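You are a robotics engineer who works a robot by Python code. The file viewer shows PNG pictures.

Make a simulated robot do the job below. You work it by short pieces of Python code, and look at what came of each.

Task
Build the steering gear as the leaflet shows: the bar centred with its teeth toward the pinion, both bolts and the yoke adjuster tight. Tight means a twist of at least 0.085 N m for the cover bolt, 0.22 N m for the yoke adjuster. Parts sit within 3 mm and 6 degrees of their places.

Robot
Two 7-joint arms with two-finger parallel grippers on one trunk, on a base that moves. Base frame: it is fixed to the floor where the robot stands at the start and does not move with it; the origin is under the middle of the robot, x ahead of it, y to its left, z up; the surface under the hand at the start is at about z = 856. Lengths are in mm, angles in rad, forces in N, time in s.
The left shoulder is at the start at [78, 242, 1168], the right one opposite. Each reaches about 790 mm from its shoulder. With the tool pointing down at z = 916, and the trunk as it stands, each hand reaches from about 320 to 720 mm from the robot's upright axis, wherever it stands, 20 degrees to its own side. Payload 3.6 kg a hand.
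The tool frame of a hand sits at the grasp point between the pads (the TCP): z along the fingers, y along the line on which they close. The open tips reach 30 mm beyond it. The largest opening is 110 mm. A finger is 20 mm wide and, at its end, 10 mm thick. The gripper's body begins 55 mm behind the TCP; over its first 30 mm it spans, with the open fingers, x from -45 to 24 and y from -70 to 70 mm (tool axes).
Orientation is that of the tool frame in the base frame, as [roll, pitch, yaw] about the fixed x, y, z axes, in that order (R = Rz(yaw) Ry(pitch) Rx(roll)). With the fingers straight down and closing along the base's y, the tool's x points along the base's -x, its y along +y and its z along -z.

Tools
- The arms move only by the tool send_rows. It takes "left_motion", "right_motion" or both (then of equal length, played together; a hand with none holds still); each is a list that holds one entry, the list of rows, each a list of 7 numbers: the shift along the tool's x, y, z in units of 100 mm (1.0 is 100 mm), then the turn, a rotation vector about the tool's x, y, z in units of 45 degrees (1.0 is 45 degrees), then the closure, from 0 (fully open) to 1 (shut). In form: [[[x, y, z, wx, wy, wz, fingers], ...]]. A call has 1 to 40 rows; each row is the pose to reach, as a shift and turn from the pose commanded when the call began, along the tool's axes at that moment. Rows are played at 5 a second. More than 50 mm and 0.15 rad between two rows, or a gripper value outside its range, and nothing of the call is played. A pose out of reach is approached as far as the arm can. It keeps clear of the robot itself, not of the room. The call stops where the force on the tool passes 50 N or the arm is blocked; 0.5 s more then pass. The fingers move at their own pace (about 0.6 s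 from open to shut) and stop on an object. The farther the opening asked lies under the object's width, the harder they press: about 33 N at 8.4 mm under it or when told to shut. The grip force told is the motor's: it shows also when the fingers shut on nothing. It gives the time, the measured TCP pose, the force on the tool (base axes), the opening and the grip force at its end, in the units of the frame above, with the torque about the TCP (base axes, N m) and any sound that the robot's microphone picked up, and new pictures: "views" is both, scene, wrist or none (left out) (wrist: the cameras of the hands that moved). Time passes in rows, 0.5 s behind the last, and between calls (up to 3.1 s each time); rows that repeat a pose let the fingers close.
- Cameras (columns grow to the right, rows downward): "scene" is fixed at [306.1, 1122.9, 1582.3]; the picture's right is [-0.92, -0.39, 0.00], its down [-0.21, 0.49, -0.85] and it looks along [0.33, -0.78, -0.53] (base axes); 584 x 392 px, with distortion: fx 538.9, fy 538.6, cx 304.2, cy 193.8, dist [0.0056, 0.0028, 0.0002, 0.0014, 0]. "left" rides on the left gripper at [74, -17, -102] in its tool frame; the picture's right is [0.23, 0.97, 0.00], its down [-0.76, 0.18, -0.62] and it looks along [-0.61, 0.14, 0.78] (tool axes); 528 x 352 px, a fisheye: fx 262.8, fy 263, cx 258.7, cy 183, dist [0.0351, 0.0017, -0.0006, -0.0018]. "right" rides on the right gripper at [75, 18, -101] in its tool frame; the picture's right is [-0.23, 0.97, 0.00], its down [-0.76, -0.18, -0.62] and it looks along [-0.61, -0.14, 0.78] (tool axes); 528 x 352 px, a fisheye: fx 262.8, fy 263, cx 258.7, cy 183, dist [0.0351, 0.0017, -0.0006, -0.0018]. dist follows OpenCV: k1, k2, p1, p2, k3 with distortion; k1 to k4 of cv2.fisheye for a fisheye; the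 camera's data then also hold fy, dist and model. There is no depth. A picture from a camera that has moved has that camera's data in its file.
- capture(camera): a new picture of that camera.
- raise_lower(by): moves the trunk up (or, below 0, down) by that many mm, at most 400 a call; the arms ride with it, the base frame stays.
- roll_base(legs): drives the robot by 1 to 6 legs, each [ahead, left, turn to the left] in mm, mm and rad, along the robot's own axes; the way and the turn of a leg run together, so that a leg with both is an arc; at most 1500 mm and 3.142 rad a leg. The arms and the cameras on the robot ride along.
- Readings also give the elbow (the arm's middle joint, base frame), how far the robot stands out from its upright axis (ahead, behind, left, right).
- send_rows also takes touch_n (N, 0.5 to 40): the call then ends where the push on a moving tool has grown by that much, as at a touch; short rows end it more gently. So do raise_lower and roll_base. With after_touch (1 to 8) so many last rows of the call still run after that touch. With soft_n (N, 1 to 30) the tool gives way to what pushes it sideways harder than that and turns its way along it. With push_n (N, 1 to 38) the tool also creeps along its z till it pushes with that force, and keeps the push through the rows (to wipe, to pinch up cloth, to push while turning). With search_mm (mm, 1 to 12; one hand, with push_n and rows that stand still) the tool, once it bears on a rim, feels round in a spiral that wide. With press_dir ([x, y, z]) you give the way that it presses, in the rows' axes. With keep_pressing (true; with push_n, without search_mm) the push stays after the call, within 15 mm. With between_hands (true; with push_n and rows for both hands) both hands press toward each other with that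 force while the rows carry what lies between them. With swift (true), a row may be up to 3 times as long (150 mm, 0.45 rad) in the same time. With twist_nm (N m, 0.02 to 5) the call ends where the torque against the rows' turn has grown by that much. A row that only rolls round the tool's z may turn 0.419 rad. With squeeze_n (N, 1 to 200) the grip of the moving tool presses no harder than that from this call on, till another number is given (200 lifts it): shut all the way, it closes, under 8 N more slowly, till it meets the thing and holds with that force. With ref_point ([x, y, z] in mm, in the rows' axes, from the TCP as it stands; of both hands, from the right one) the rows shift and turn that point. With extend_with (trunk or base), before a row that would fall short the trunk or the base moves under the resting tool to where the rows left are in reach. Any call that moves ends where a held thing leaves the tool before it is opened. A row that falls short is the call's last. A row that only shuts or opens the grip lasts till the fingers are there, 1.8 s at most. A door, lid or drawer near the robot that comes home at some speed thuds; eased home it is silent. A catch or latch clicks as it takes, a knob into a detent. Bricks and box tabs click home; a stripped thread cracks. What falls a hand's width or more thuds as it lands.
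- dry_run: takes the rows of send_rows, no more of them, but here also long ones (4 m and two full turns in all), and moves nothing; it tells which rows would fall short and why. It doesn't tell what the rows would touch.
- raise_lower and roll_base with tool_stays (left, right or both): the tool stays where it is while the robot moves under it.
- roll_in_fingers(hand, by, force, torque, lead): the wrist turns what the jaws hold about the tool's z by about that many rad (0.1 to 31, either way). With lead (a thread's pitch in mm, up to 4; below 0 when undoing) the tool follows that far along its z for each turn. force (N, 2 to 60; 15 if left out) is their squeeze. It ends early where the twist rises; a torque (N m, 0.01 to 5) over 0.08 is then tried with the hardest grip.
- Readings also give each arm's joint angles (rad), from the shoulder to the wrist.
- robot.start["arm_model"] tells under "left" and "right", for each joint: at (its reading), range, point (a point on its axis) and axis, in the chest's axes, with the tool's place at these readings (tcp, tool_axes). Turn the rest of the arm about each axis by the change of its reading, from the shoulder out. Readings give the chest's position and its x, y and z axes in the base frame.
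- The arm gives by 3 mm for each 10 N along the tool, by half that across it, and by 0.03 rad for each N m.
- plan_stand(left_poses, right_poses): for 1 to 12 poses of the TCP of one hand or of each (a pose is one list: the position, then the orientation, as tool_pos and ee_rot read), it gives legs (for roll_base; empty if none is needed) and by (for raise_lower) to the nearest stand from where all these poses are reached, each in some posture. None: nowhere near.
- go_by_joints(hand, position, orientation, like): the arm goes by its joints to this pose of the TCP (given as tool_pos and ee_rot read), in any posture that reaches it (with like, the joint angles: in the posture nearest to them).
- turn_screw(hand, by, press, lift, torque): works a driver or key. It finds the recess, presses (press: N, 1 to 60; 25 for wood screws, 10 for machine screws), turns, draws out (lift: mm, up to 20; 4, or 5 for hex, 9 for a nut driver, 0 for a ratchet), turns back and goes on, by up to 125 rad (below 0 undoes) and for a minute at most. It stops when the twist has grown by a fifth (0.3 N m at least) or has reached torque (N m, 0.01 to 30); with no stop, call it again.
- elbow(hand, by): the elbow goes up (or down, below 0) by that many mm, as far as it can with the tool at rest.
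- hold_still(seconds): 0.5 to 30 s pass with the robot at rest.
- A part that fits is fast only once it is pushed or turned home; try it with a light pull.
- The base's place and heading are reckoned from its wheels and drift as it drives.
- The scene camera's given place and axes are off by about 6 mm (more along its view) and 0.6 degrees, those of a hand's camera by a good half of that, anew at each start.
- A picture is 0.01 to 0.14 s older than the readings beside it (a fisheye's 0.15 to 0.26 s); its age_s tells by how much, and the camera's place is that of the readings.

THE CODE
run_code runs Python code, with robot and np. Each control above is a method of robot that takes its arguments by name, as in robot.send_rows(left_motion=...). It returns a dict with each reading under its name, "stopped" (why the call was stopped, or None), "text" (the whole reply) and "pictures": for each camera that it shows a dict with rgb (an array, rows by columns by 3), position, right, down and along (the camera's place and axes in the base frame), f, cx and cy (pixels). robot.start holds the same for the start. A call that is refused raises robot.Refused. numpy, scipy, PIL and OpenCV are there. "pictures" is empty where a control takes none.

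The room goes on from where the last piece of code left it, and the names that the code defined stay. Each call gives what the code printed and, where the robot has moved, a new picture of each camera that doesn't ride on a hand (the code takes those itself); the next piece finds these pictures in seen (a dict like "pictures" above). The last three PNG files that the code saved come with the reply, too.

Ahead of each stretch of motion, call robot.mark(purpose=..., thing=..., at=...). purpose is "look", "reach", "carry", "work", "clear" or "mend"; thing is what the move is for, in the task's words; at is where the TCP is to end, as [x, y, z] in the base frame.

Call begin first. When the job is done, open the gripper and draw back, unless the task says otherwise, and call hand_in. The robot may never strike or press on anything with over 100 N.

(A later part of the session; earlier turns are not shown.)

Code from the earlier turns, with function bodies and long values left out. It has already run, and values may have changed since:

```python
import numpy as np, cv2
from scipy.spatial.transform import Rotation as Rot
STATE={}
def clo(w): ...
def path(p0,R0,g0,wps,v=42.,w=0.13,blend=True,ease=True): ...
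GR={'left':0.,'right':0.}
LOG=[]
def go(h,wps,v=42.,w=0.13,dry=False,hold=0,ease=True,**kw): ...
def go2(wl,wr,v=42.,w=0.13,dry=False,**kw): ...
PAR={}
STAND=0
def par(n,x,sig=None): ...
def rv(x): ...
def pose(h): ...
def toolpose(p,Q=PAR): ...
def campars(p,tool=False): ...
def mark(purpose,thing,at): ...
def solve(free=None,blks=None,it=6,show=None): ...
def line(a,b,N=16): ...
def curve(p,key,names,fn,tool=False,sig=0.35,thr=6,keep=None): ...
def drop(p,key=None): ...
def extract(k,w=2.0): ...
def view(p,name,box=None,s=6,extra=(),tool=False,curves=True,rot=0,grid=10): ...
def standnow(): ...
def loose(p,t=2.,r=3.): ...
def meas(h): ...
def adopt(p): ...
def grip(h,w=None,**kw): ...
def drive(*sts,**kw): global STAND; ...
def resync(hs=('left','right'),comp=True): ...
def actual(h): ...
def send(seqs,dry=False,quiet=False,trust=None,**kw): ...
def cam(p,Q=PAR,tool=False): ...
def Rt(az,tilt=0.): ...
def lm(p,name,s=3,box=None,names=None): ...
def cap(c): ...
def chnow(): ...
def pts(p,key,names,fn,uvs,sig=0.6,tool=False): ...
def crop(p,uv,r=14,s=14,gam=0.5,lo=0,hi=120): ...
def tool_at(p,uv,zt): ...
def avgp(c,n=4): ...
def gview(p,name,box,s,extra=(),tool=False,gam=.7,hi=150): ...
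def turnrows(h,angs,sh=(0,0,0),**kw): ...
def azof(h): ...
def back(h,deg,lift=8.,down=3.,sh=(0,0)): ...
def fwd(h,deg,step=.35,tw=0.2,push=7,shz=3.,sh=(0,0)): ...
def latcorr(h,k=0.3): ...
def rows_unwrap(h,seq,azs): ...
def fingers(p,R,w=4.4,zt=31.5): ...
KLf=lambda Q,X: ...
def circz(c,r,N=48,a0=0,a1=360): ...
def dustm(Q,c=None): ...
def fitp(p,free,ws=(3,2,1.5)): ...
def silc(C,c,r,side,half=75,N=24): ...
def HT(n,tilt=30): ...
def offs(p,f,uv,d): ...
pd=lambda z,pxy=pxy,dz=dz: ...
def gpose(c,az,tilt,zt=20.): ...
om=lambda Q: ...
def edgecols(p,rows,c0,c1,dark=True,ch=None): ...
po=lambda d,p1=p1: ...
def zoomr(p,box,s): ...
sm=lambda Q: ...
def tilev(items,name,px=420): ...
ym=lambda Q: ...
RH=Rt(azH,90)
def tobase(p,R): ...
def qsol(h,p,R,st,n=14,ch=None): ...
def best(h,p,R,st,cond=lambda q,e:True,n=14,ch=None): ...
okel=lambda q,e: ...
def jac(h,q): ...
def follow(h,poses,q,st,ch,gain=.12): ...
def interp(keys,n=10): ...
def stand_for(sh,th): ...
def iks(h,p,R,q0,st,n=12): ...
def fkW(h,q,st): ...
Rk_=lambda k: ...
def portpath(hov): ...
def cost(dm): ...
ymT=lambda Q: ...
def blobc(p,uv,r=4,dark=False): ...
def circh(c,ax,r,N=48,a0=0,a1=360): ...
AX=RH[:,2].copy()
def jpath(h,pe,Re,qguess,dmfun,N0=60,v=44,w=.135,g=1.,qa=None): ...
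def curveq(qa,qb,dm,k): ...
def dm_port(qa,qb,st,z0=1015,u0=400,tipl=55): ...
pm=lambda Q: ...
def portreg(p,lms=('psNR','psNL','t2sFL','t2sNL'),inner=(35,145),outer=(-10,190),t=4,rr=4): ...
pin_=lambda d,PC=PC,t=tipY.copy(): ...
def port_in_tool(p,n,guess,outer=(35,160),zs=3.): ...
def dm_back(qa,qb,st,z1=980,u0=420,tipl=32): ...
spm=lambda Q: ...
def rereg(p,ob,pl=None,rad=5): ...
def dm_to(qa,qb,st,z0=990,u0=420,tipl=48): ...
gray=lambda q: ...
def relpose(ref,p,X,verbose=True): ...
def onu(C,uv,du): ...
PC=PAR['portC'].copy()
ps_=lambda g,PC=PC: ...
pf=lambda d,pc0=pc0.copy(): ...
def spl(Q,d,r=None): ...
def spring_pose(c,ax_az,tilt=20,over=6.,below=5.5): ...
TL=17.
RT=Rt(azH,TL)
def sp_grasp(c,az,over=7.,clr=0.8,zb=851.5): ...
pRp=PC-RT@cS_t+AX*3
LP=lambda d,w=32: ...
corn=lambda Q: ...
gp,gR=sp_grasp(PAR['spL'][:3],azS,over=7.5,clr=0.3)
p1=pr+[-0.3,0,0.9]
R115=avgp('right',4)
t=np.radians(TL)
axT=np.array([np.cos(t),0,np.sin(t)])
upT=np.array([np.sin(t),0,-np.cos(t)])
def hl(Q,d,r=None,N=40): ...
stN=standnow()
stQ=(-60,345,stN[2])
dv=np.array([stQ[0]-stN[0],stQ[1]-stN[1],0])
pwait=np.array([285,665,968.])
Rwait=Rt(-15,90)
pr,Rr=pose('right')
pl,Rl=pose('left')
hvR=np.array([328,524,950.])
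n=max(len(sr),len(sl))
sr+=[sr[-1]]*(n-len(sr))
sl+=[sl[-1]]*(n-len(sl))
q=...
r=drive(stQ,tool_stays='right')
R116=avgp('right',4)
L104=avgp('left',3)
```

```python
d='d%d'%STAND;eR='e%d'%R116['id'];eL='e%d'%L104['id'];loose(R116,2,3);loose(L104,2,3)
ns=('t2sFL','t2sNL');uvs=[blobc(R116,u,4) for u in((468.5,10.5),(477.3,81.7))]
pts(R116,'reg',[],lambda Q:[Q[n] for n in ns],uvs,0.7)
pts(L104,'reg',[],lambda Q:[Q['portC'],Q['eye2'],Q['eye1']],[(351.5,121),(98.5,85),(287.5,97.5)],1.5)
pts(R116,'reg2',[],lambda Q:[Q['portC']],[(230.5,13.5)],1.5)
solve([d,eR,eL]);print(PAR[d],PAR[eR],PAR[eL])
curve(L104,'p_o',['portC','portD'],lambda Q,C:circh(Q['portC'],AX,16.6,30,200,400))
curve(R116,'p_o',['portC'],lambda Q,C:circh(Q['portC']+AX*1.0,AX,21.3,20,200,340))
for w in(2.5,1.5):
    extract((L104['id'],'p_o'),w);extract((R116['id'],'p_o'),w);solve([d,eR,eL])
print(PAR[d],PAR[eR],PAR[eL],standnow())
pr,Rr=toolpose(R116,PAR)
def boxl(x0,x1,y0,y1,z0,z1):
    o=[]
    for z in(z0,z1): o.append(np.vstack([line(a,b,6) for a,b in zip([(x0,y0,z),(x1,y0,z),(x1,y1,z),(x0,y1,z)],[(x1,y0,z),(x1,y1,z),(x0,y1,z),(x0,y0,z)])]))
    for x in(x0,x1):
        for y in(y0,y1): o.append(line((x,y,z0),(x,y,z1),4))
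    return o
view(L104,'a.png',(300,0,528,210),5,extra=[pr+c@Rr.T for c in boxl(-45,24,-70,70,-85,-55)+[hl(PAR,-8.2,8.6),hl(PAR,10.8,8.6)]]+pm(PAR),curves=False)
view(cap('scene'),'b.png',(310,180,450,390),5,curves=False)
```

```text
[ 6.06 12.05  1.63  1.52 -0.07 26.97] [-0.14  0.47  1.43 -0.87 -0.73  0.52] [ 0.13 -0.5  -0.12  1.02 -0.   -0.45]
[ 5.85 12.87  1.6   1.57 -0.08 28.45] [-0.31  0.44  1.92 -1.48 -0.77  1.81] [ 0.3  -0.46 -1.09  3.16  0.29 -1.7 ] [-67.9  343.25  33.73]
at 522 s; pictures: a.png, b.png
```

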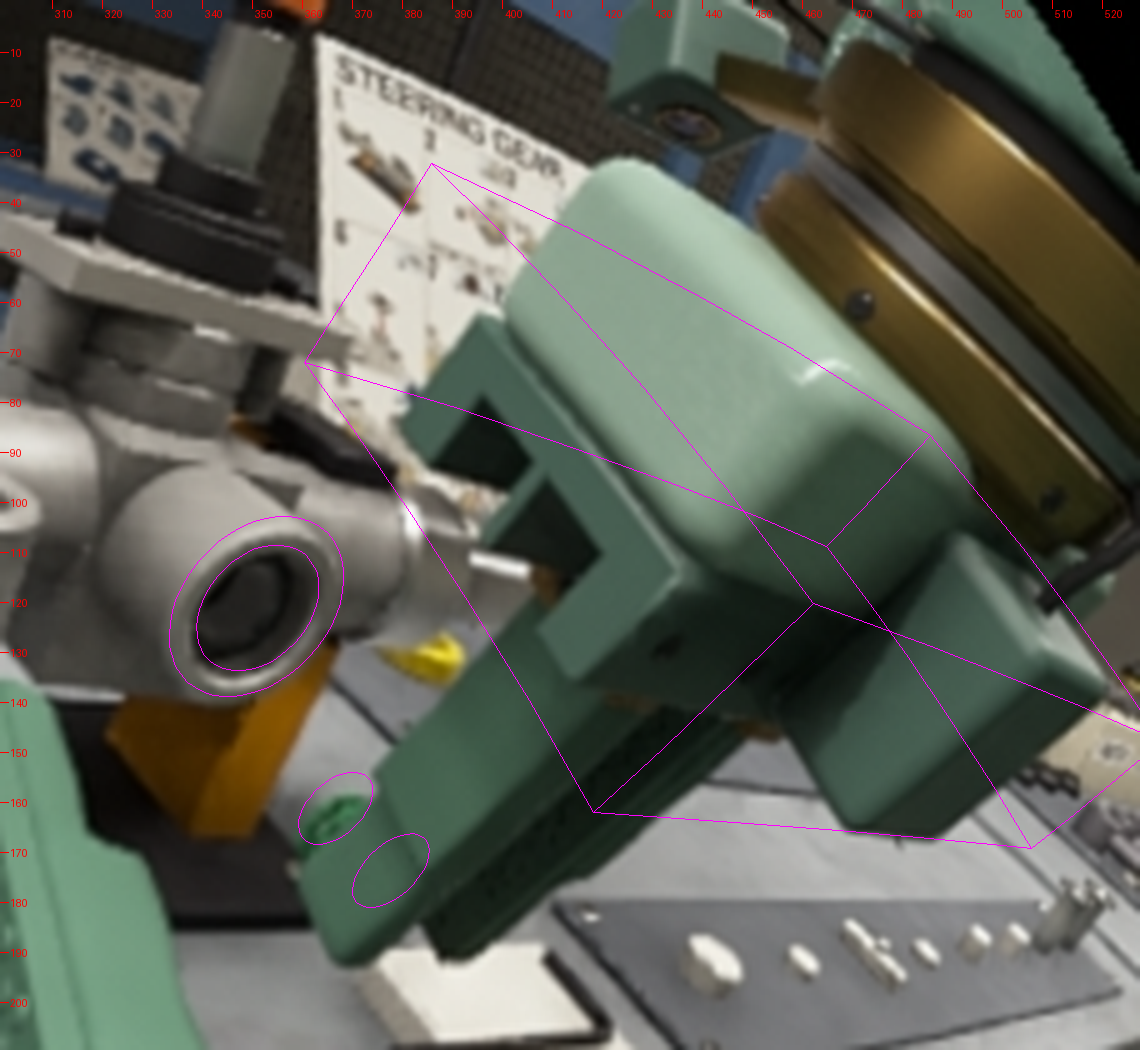

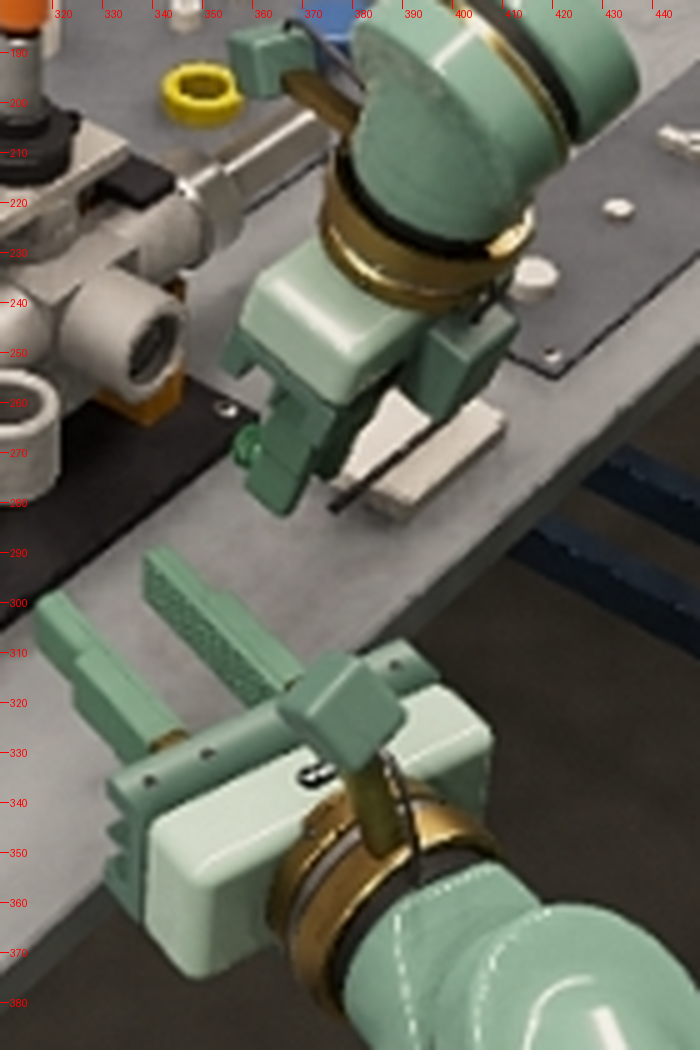

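```python
import inspect
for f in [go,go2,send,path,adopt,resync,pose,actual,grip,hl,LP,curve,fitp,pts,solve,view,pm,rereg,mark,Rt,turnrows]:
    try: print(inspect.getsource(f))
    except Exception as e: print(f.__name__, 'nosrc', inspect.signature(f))
print(pose('right'),pose('left'))
print(PAR['hL'],pRp,PC,AX)
```

```text
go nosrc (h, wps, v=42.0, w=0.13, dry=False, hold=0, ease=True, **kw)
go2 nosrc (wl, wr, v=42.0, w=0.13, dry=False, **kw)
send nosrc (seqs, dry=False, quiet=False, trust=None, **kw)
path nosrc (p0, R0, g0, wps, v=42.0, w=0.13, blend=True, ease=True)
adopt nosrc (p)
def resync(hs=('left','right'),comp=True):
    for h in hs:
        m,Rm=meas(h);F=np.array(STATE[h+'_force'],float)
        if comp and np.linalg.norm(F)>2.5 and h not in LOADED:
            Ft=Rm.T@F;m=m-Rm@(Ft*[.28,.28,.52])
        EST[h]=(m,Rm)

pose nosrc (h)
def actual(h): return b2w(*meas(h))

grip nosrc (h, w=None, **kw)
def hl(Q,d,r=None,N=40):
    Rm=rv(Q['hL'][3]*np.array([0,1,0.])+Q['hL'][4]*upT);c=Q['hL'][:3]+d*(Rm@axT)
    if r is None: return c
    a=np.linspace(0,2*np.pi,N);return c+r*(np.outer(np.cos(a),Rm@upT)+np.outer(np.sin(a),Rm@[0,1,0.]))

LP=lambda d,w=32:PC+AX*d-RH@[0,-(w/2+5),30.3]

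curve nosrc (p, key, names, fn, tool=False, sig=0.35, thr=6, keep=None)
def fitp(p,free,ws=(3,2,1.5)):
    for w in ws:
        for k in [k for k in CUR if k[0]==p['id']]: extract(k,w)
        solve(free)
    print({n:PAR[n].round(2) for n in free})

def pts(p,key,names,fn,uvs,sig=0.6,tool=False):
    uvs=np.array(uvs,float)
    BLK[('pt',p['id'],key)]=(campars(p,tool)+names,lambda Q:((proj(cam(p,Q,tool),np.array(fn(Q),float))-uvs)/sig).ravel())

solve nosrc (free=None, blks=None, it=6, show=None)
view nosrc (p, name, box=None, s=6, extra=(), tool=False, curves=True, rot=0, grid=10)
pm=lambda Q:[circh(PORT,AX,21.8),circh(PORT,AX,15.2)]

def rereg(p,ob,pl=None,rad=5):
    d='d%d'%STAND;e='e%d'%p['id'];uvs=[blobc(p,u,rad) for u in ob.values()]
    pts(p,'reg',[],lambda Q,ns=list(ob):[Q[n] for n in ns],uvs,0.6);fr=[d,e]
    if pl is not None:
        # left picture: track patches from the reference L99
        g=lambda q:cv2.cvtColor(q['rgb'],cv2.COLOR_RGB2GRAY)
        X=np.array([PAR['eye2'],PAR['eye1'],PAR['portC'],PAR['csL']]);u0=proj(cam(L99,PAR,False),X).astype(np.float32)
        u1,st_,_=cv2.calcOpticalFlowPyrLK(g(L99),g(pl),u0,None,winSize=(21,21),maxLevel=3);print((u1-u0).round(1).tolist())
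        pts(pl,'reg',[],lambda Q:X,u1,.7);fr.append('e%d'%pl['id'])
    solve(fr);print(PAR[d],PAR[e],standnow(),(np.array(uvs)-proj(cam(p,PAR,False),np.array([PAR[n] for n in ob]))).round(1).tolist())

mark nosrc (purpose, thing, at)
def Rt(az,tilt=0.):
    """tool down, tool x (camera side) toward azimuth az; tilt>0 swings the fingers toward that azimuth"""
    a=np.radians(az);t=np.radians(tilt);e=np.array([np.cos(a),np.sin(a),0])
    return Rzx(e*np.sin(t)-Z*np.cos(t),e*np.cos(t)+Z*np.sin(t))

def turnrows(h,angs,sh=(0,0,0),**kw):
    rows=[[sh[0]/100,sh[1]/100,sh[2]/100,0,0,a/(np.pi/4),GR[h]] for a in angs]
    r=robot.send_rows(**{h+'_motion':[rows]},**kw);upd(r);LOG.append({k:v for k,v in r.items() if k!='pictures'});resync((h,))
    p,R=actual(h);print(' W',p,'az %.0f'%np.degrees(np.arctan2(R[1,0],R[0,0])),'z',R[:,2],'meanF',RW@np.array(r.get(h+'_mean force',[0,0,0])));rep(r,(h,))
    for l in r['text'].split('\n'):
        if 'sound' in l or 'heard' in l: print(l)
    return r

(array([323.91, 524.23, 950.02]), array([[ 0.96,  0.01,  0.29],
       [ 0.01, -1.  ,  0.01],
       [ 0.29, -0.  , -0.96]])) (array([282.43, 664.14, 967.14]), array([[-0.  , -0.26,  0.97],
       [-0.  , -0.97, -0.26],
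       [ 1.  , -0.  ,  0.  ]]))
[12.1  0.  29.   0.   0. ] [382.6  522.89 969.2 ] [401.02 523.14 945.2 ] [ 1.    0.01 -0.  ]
at 522 s; pictures: none, as the robot has not moved
```

```python
R117=avgp('right',3);L105=avgp('left',3);S27=cap('scene')
import PIL.Image as Im
Im.fromarray(R117['rgb']).resize((1056,704),Im.LANCZOS).save('a.png')
Im.fromarray(L105['rgb']).resize((1056,704),Im.LANCZOS).save('b.png')
Im.fromarray(S27['rgb']).resize((1168,784),Im.LANCZOS).save('c.png')
print(R117.keys(),R117['id'],L105['id'],GR,STAND,standnow())
print(PAR['e%d'%R116['id']],PAR['e%d'%L104['id']],PAR['d7'])
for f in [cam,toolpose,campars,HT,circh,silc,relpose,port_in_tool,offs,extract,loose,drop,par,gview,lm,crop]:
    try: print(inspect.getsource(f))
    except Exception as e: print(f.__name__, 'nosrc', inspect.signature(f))
```

```text
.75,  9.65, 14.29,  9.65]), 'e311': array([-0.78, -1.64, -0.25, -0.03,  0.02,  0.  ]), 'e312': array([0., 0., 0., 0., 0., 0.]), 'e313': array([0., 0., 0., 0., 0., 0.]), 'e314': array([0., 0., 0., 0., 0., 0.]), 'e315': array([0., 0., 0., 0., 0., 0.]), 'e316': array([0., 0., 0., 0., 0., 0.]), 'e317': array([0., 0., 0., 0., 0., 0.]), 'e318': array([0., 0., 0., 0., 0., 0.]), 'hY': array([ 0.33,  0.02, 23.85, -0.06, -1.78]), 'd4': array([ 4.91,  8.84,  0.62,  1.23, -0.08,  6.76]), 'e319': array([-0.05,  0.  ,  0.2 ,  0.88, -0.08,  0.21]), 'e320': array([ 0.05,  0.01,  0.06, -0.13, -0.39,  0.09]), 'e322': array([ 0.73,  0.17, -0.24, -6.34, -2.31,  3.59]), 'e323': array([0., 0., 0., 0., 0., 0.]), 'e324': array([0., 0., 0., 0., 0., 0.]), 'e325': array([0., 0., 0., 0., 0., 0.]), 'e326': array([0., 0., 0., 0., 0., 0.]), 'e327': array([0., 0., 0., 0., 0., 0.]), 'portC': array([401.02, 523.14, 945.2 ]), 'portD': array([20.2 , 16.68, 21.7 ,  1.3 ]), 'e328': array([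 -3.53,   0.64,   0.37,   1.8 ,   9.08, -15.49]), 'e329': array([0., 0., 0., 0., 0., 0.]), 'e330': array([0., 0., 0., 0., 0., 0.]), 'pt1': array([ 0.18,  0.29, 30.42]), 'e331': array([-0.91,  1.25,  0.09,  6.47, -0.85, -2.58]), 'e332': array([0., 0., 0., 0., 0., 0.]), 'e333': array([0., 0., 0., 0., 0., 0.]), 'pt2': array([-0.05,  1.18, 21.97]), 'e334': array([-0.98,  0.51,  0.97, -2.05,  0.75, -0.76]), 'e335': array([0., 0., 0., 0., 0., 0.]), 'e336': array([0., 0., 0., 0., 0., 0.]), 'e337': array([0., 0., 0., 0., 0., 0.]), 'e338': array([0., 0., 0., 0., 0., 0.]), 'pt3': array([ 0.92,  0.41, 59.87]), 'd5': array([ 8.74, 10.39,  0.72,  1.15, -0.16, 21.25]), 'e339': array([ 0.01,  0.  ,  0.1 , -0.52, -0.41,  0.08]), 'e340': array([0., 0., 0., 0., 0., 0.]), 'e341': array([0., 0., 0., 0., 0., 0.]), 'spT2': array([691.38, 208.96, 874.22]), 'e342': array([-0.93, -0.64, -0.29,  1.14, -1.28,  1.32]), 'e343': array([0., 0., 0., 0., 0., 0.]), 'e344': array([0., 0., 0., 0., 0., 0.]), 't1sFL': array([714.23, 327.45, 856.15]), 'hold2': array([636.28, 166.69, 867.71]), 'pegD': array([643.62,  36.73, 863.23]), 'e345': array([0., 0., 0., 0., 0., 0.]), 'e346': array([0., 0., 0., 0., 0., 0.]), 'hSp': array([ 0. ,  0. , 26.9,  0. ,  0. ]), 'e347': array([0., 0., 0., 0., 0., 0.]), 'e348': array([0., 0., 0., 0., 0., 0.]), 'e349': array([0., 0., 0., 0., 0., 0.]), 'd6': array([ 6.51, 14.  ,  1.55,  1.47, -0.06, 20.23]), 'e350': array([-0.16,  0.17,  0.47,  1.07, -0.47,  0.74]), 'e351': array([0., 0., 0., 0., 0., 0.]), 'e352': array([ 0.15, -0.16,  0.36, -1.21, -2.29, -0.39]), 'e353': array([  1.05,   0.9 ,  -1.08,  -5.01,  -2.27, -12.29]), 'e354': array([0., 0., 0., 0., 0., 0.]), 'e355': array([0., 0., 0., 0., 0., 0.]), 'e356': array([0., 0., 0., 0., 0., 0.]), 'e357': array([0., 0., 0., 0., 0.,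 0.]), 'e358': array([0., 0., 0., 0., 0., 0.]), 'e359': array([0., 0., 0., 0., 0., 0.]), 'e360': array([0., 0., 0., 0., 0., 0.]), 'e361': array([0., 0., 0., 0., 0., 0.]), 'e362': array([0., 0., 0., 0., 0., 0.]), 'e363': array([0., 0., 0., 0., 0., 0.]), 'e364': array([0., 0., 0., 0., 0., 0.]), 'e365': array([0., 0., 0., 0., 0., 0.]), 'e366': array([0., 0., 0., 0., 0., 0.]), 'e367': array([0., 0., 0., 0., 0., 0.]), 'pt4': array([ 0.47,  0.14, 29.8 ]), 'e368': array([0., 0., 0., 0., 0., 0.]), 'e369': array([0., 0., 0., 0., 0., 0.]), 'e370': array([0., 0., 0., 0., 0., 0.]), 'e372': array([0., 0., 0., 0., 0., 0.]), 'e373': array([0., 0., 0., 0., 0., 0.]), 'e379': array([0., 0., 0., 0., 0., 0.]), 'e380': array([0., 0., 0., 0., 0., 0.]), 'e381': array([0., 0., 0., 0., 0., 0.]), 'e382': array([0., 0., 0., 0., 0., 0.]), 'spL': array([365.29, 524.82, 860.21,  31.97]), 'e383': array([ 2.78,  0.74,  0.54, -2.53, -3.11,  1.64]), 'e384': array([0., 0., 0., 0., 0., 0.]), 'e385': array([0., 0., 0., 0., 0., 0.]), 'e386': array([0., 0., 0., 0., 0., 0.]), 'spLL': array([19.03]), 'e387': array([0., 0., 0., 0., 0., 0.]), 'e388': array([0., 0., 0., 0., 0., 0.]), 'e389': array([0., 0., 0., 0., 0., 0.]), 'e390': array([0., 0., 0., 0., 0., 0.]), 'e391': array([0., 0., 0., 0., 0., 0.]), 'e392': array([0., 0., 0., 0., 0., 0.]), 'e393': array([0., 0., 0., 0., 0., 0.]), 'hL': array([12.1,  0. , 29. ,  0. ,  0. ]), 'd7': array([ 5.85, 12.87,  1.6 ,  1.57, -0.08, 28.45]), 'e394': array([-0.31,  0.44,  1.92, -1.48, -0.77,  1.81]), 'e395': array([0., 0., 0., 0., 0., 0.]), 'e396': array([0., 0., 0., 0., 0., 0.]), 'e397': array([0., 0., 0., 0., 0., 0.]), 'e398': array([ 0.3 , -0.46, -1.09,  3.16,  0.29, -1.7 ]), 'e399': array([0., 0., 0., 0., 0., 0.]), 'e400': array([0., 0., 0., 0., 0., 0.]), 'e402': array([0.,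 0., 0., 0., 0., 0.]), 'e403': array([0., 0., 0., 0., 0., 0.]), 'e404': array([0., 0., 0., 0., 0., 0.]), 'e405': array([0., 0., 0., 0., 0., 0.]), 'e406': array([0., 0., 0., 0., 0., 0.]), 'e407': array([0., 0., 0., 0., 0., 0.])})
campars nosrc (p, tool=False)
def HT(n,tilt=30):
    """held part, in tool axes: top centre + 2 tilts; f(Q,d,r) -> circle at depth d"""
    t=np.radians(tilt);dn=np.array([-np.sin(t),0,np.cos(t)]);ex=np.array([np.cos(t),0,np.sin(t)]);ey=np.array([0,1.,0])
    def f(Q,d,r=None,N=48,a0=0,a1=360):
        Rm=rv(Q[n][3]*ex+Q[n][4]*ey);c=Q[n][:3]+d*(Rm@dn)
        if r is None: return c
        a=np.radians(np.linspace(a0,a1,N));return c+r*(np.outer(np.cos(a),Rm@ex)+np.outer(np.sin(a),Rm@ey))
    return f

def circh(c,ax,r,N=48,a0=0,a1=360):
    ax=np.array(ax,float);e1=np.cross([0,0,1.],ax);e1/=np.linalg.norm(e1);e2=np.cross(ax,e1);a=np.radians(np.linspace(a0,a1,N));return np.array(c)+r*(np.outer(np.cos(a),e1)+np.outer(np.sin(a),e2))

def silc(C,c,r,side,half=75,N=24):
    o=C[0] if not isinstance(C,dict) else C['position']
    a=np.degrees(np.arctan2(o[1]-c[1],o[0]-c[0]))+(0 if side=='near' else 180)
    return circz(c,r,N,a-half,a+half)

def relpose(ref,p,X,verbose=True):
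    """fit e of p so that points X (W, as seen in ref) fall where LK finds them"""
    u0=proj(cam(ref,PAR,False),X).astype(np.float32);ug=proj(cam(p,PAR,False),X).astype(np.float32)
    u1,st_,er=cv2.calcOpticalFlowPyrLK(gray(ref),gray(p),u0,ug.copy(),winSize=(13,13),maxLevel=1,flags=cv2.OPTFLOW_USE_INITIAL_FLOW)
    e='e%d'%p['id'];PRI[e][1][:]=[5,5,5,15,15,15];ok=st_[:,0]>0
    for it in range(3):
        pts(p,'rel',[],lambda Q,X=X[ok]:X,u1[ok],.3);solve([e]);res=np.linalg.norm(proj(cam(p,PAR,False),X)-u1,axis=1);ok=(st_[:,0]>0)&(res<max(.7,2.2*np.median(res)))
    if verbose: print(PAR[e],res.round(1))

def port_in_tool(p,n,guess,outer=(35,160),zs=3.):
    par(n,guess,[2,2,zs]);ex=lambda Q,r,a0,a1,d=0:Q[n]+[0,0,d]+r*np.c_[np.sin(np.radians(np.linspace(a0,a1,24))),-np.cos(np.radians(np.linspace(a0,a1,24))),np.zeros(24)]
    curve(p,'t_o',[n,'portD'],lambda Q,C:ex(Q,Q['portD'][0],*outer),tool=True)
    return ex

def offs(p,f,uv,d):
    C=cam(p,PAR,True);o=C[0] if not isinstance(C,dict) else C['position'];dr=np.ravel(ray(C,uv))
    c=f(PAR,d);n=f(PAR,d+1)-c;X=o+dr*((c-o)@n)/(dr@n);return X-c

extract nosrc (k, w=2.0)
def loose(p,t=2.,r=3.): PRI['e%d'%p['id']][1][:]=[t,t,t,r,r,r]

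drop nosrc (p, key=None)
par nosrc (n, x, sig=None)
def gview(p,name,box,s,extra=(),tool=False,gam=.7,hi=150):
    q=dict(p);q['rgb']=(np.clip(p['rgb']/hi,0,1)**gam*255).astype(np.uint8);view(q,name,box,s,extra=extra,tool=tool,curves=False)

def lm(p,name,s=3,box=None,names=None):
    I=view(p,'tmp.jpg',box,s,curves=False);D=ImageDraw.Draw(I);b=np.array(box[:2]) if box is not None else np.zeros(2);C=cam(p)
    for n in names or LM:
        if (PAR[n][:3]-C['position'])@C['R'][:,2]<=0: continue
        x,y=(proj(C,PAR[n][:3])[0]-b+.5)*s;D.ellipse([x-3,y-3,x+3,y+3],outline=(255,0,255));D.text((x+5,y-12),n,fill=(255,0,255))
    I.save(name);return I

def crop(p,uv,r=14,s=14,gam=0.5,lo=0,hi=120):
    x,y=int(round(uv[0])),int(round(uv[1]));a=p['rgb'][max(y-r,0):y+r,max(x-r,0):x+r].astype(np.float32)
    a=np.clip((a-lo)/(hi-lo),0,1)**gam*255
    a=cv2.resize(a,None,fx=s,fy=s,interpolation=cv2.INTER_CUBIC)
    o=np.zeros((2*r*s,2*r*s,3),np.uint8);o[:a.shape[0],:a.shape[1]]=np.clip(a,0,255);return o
at 522 s; pictures: a.png, b.png, c.png
```

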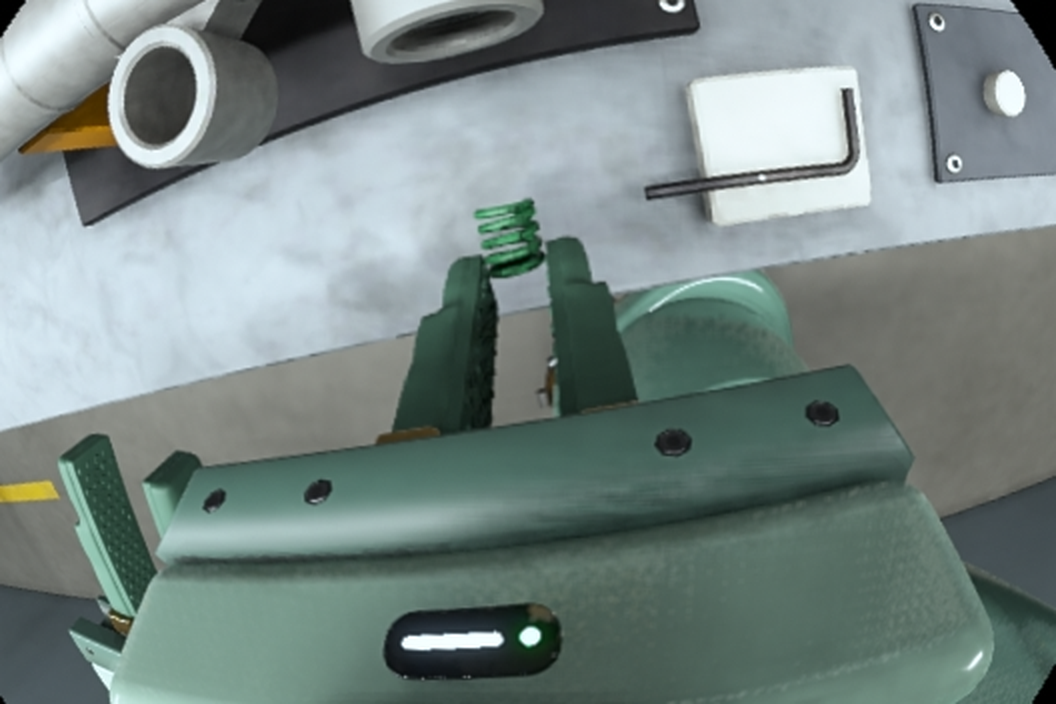

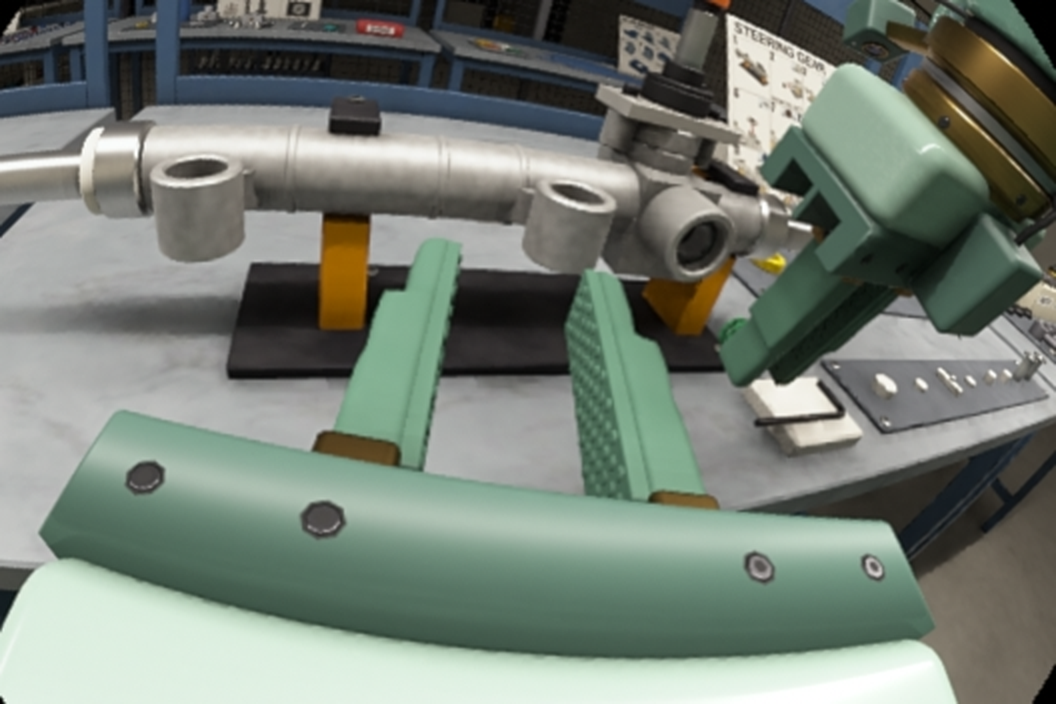

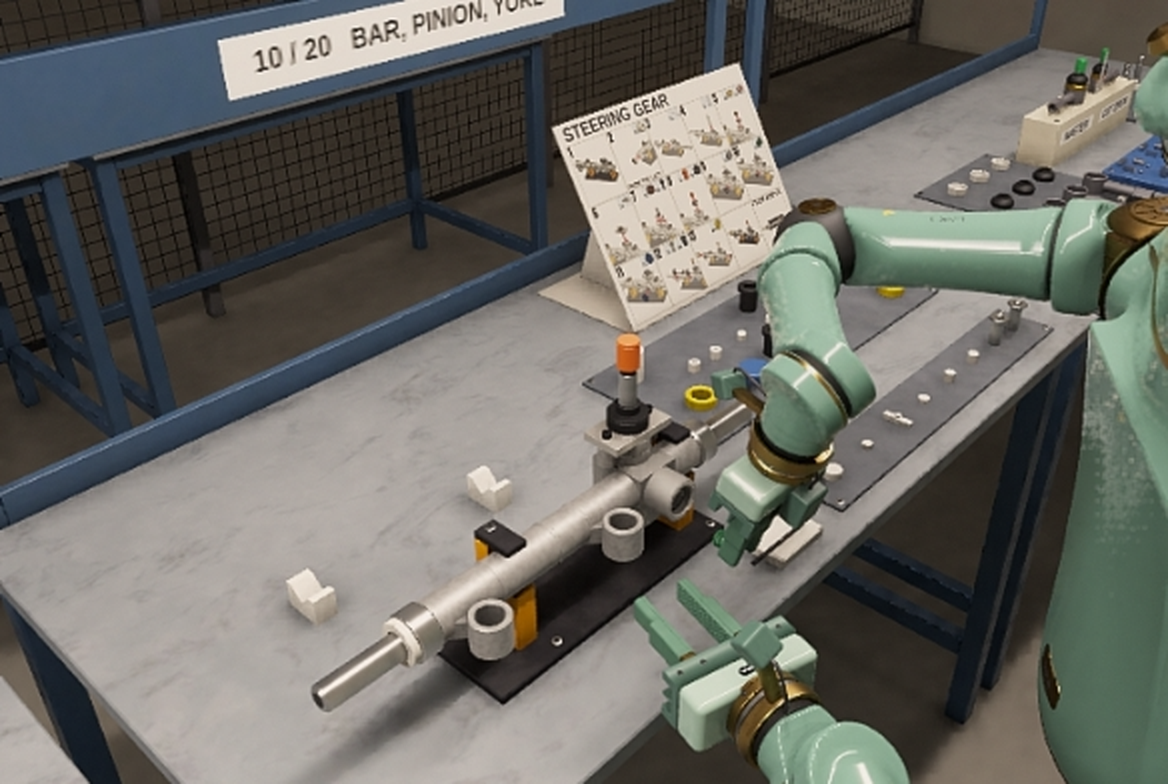

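```python
print(R116['id'],L104['id'],R117['id'],L105['id'],STAND,standnow())
for a,b in ((R116,R117),(L104,L105)):
    print(PAR['e%d'%a['id']],PAR['e%d'%b['id']])
print(axT,upT)
ex=[hl(PAR,d,8.6) for d in (-8.2,10.8)]
view(R117,'a.png',(220,80,310,160),11,extra=ex,tool=True,curves=False)
pR,RR=toolpose(R116,PAR);print(pR,RR)
exW=[pR+c@RR.T for c in ex]
fing=[pR+np.array([[-10,s*w,10],[-10,s*w,30.3],[10,s*w,30.3],[10,s*w,10]])@RR.T for s in(1,-1) for w in (8.65,18.65)]
gview(L104,'b.png',(335,135,415,205),12,extra=exW+fing)
view(L104,'c.png',(300,80,400,150),10,extra=pm(PAR),curves=False)
```

```text
394 398 402 405 7 [-67.9  343.25  33.73]
[-0.31  0.44  1.92 -1.48 -0.77  1.81] [0. 0. 0. 0. 0. 0.]
[ 0.3  -0.46 -1.09  3.16  0.29 -1.7 ] [0. 0. 0. 0. 0. 0.]
[0.96 0.   0.29] [ 0.29  0.   -0.96]
[323.59 524.67 951.94] [[ 0.96  0.02  0.29]
 [ 0.01 -1.    0.01]
 [ 0.29 -0.   -0.96]]
at 522 s; pictures: a.png, b.png, c.png
```

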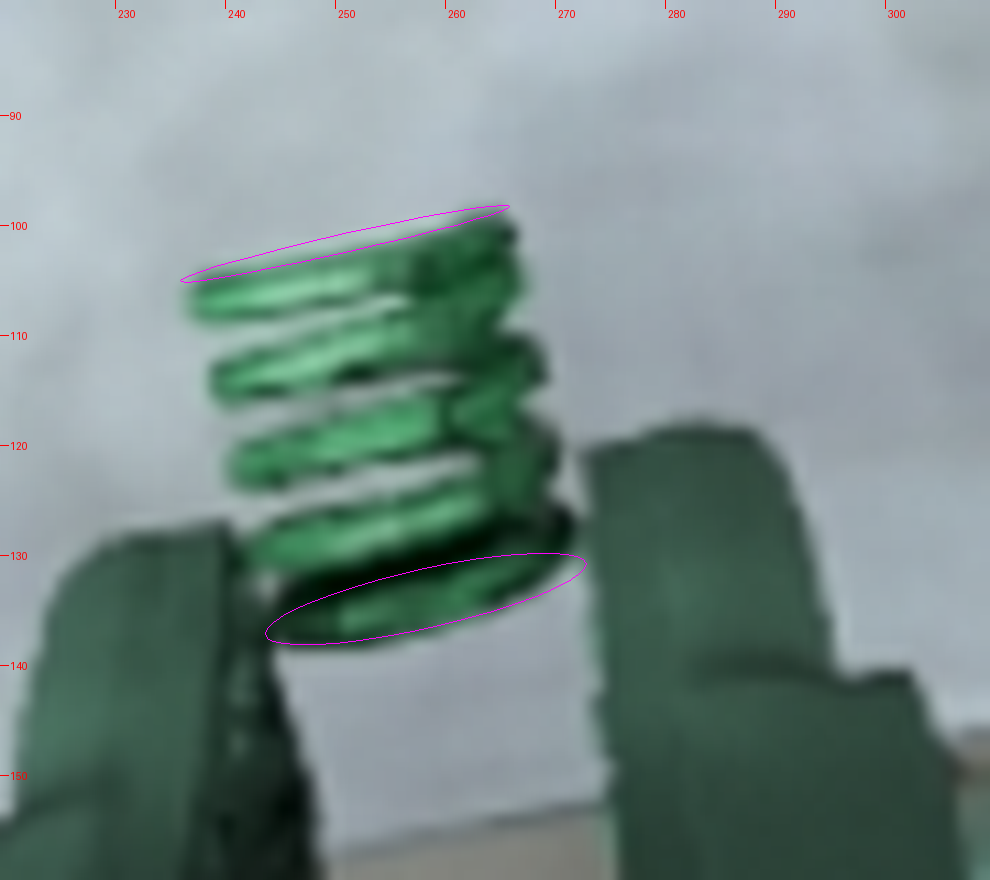

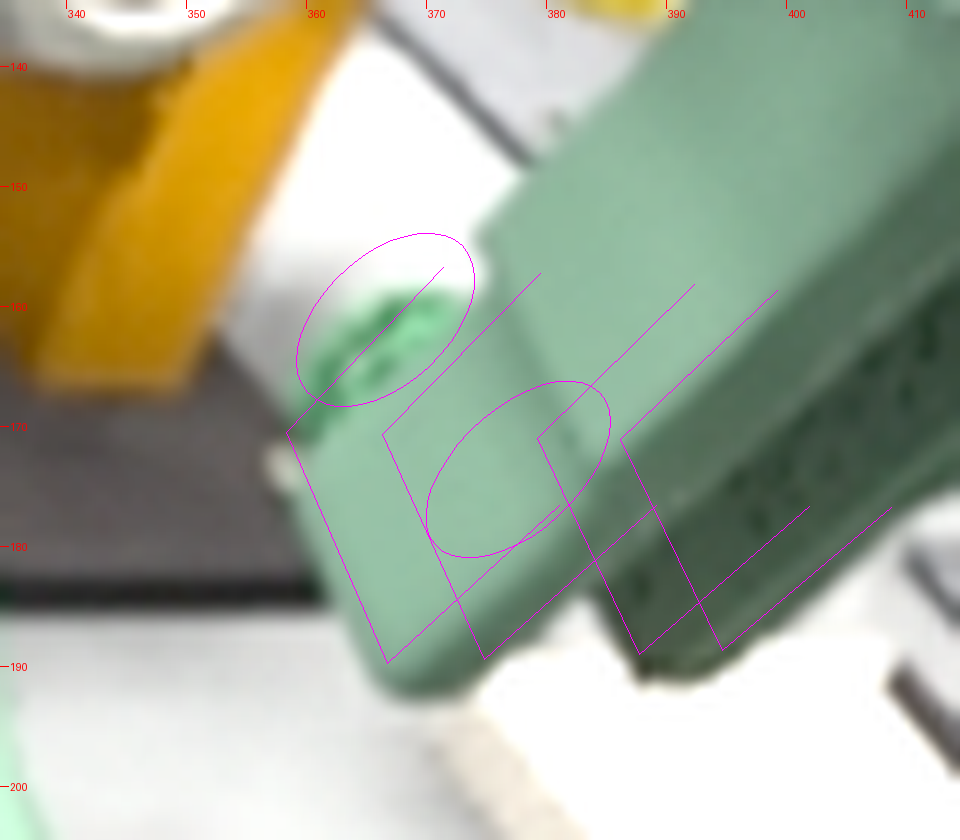

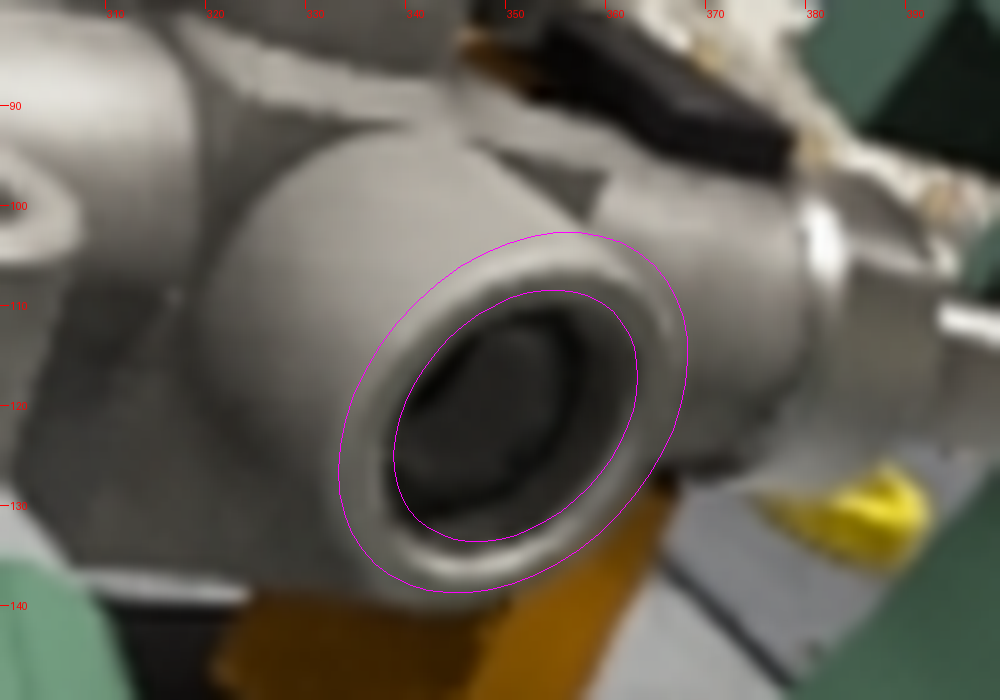

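```python
import dis
print(GR,clo(32))
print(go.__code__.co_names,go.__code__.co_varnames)
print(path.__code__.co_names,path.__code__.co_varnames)
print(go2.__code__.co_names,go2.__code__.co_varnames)
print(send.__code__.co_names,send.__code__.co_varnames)
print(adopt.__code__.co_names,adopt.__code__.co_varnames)
pr,Rr=pose('right');pl_,Rl=pose('left')
hovR=pRp-AX*20+[0,0,.8]
sr=path(pr,Rr,GR['right'],[(hovR,RT,None)],v=25)
sl=path(pl_,Rl,GR['left'],[(LP(-85)+[0,40,3],RH,None),(LP(-65),RH,None)],v=35)
print(len(sr),len(sl));print([ (s[0].round(1).tolist(),s[2]) for s in sr]);print([ (s[0].round(1).tolist(),s[2]) for s in sl])
```

```text
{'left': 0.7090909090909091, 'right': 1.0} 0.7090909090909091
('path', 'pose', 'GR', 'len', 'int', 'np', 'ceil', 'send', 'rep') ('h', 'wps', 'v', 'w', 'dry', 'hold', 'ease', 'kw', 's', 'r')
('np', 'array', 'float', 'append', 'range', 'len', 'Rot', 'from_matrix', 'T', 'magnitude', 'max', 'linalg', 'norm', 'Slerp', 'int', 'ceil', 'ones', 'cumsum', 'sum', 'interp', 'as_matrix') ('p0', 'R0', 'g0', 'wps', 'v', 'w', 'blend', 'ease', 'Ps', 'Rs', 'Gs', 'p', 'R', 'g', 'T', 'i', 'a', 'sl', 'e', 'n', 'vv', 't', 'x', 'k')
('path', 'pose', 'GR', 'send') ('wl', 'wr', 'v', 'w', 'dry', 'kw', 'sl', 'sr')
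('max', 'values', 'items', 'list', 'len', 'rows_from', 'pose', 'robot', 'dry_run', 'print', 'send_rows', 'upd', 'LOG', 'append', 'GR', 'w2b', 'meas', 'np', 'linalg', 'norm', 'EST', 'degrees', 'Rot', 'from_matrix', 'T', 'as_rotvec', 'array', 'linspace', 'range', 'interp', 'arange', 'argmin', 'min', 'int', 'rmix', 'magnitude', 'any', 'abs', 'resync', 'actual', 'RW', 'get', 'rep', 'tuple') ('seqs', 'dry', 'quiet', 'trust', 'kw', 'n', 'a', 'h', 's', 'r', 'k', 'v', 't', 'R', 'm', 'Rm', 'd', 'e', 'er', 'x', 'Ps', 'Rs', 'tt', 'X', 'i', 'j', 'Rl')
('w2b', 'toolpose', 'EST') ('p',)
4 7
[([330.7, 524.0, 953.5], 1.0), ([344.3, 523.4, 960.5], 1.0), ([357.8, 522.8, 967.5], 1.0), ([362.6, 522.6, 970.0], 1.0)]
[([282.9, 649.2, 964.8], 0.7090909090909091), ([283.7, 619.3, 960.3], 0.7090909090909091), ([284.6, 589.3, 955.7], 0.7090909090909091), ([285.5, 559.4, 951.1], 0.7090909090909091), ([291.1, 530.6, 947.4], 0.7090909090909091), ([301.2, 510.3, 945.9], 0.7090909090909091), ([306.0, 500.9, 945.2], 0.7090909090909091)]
at 522 s; pictures: none, as the robot has not moved
```

```python
sr=path(pr,Rr,GR['right'],[(hovR,RT,None)],v=17)
sl=path(pl_,Rl,GR['left'],[(LP(-85)+[0,40,3],RH,None),(LP(-65),RH,None)],v=32)
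n=max(len(sr),len(sl))+1
sr=sr+[sr[-1]]*(n-len(sr));sl=sl+[sl[-1]]*(n-len(sl))
r=send({'right':sr,'left':sl},dry=True)
print(r['text'][:500] if r else None)
```

```text
every row is in reach
every row is in reach
at 522 s; pictures: scene
```

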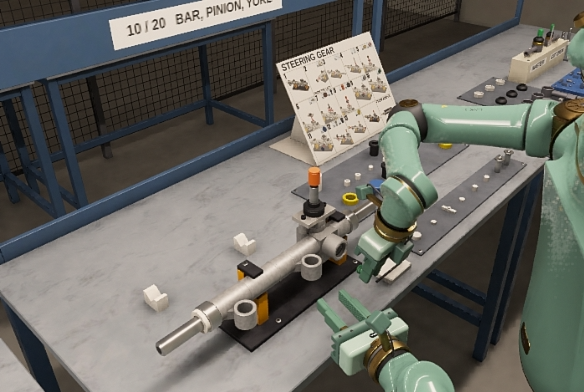

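```python
mark('mend','spring',hovR)
r=send({'right':sr,'left':sl})
R118=avgp('right',3);L106=avgp('left',3)
Im.fromarray(R118['rgb']).resize((1056,704),Im.LANCZOS).save('a.png')
Im.fromarray(L106['rgb']).resize((1056,704),Im.LANCZOS).save('b.png')
```

```text
Traceback (most recent call last):
  File "code307", line 2, in <module>
    r=send({'right':sr,'left':sl})
TypeError: 'numpy.ndarray' object is not callable
at 523 s; pictures: scene
```

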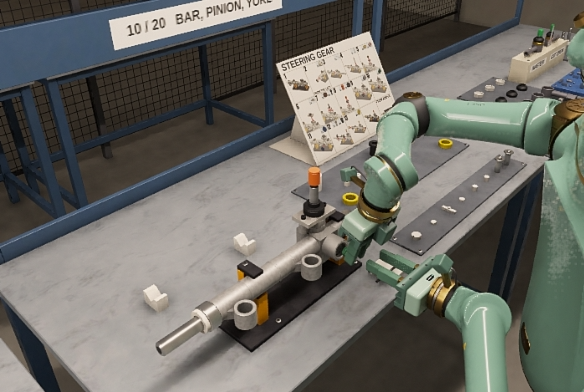

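```python
import types
def names(f): 
    s=set(f.__code__.co_names)
    for c in f.__code__.co_consts:
        if isinstance(c,types.CodeType): s|=set(c.co_names)
    return s
mine=['f','Im','a','b','ex','pR','RR','exW','fing','pr','Rr','pl_','Rl','hovR','sr','sl','n','r']
for k,v in list(globals().items()):
    if isinstance(v,types.FunctionType) and v.__globals__ is globals():
        c=names(v)&set(mine)
        if c: print(k,c)
print(LOG[-1]['text'][:1500])
print(pose('right')[0],actual('right')[0],pose('left')[0],actual('left')[0],GR)
```

```text
meas {'RR'}
time_s: 523.3
left_tool_pos: [461.7, 353.3, 943.4]
left_ee_rot: [-0.006, -1.568, 2.766]
left_force: [-0.3, -0.9, -0.7]
left_torque: [0.0, -0.01, -0.01]
left_width: 31.5
left_finger_force: 0.0
left_joint angles: [0.658, 0.326, -1.438, 2.119, 1.948, 1.192, 0.948]
left_elbow: [213.4, 696.8, 892.8]
right_tool_pos: [520.2, 351.8, 968.2]
right_ee_rot: [-3.139, -0.294, -0.378]
right_force: [0.9, -0.1, -0.4]
right_torque: [0.03, 0.01, 0.04]
right_width: 17.3
right_finger_force: 12.1
right_joint angles: [1.618, 0.428, -1.482, 1.984, 2.04, -2.257, -0.244]
right_elbow: [487.1, 84.4, 1129.2]
left joints allow a turn about the tool's z of: [4.712, -2.618]
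right joints allow a turn about the tool's z of: [3.491, -2.967]
trunk travel left (down, up): [-280.0, 483.0]
robot x, y, heading: [54.0, 348.8, 0.199]
stands out: [501.0, 305.0, 375.0, 403.0]
chest position: [115.6, 359.0, 1166.2]
chest axes: [[0.9661, 0.197, -0.167], [-0.1998, 0.9798, 0.0002], [0.1636, 0.0331, 0.986]]
Traceback (most recent call last):
  File "code308", line 13, in <module>
    print(pose('right')[0],actual('right')[0],pose('left')[0],actual('left')[0],GR)
                           ~~~~~~^^^^^^^^^
  File "code43", line 9, in actual
    def actual(h): return b2w(*meas(h))
                               ~~~~^^^
TypeError: 'numpy.ndarray' object is not callable
at 523 s; pictures: none, as the robot has not moved
```

```python
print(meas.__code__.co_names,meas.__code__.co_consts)
RR=lambda e:Rot.from_euler('xyz',e).as_matrix()
for h in('left','right'): print(h,pose(h)[0],actual(h)[0],Rot.from_matrix(pose(h)[1].T@actual(h)[1]).as_rotvec()*1000)
print(GR,sr[-1][0],sl[-1][0])
R118=avgp('right',3);L106=avgp('left',3)
Im.fromarray(R118['rgb']).resize((1056,704),Im.LANCZOS).save('a.png')
Im.fromarray(L106['rgb']).resize((1056,704),Im.LANCZOS).save('b.png')
USED=set()
for k,v in list(globals().items()):
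    if isinstance(v,types.FunctionType) and v.__globals__ is globals(): USED|=names(v)
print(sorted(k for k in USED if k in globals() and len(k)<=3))
```

```text
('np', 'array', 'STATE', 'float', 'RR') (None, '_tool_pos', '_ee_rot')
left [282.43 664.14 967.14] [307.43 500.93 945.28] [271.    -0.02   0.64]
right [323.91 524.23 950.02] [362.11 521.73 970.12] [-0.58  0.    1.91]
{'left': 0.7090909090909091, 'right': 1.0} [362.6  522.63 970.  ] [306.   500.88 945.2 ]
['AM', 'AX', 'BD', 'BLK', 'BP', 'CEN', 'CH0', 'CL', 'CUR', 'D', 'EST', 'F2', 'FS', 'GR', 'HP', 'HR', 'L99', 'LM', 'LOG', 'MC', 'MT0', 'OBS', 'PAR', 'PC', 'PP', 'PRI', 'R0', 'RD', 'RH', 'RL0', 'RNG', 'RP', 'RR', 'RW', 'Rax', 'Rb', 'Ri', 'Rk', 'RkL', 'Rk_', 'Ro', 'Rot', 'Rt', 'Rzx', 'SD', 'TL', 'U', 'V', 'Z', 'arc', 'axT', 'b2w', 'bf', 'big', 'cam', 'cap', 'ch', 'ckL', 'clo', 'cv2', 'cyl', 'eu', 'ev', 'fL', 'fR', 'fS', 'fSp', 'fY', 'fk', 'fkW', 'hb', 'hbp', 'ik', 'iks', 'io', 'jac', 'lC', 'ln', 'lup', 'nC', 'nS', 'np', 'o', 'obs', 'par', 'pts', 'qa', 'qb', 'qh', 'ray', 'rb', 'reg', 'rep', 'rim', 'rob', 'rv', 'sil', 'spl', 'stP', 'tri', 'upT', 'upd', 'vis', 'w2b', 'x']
at 523 s; pictures: a.png, b.png
```

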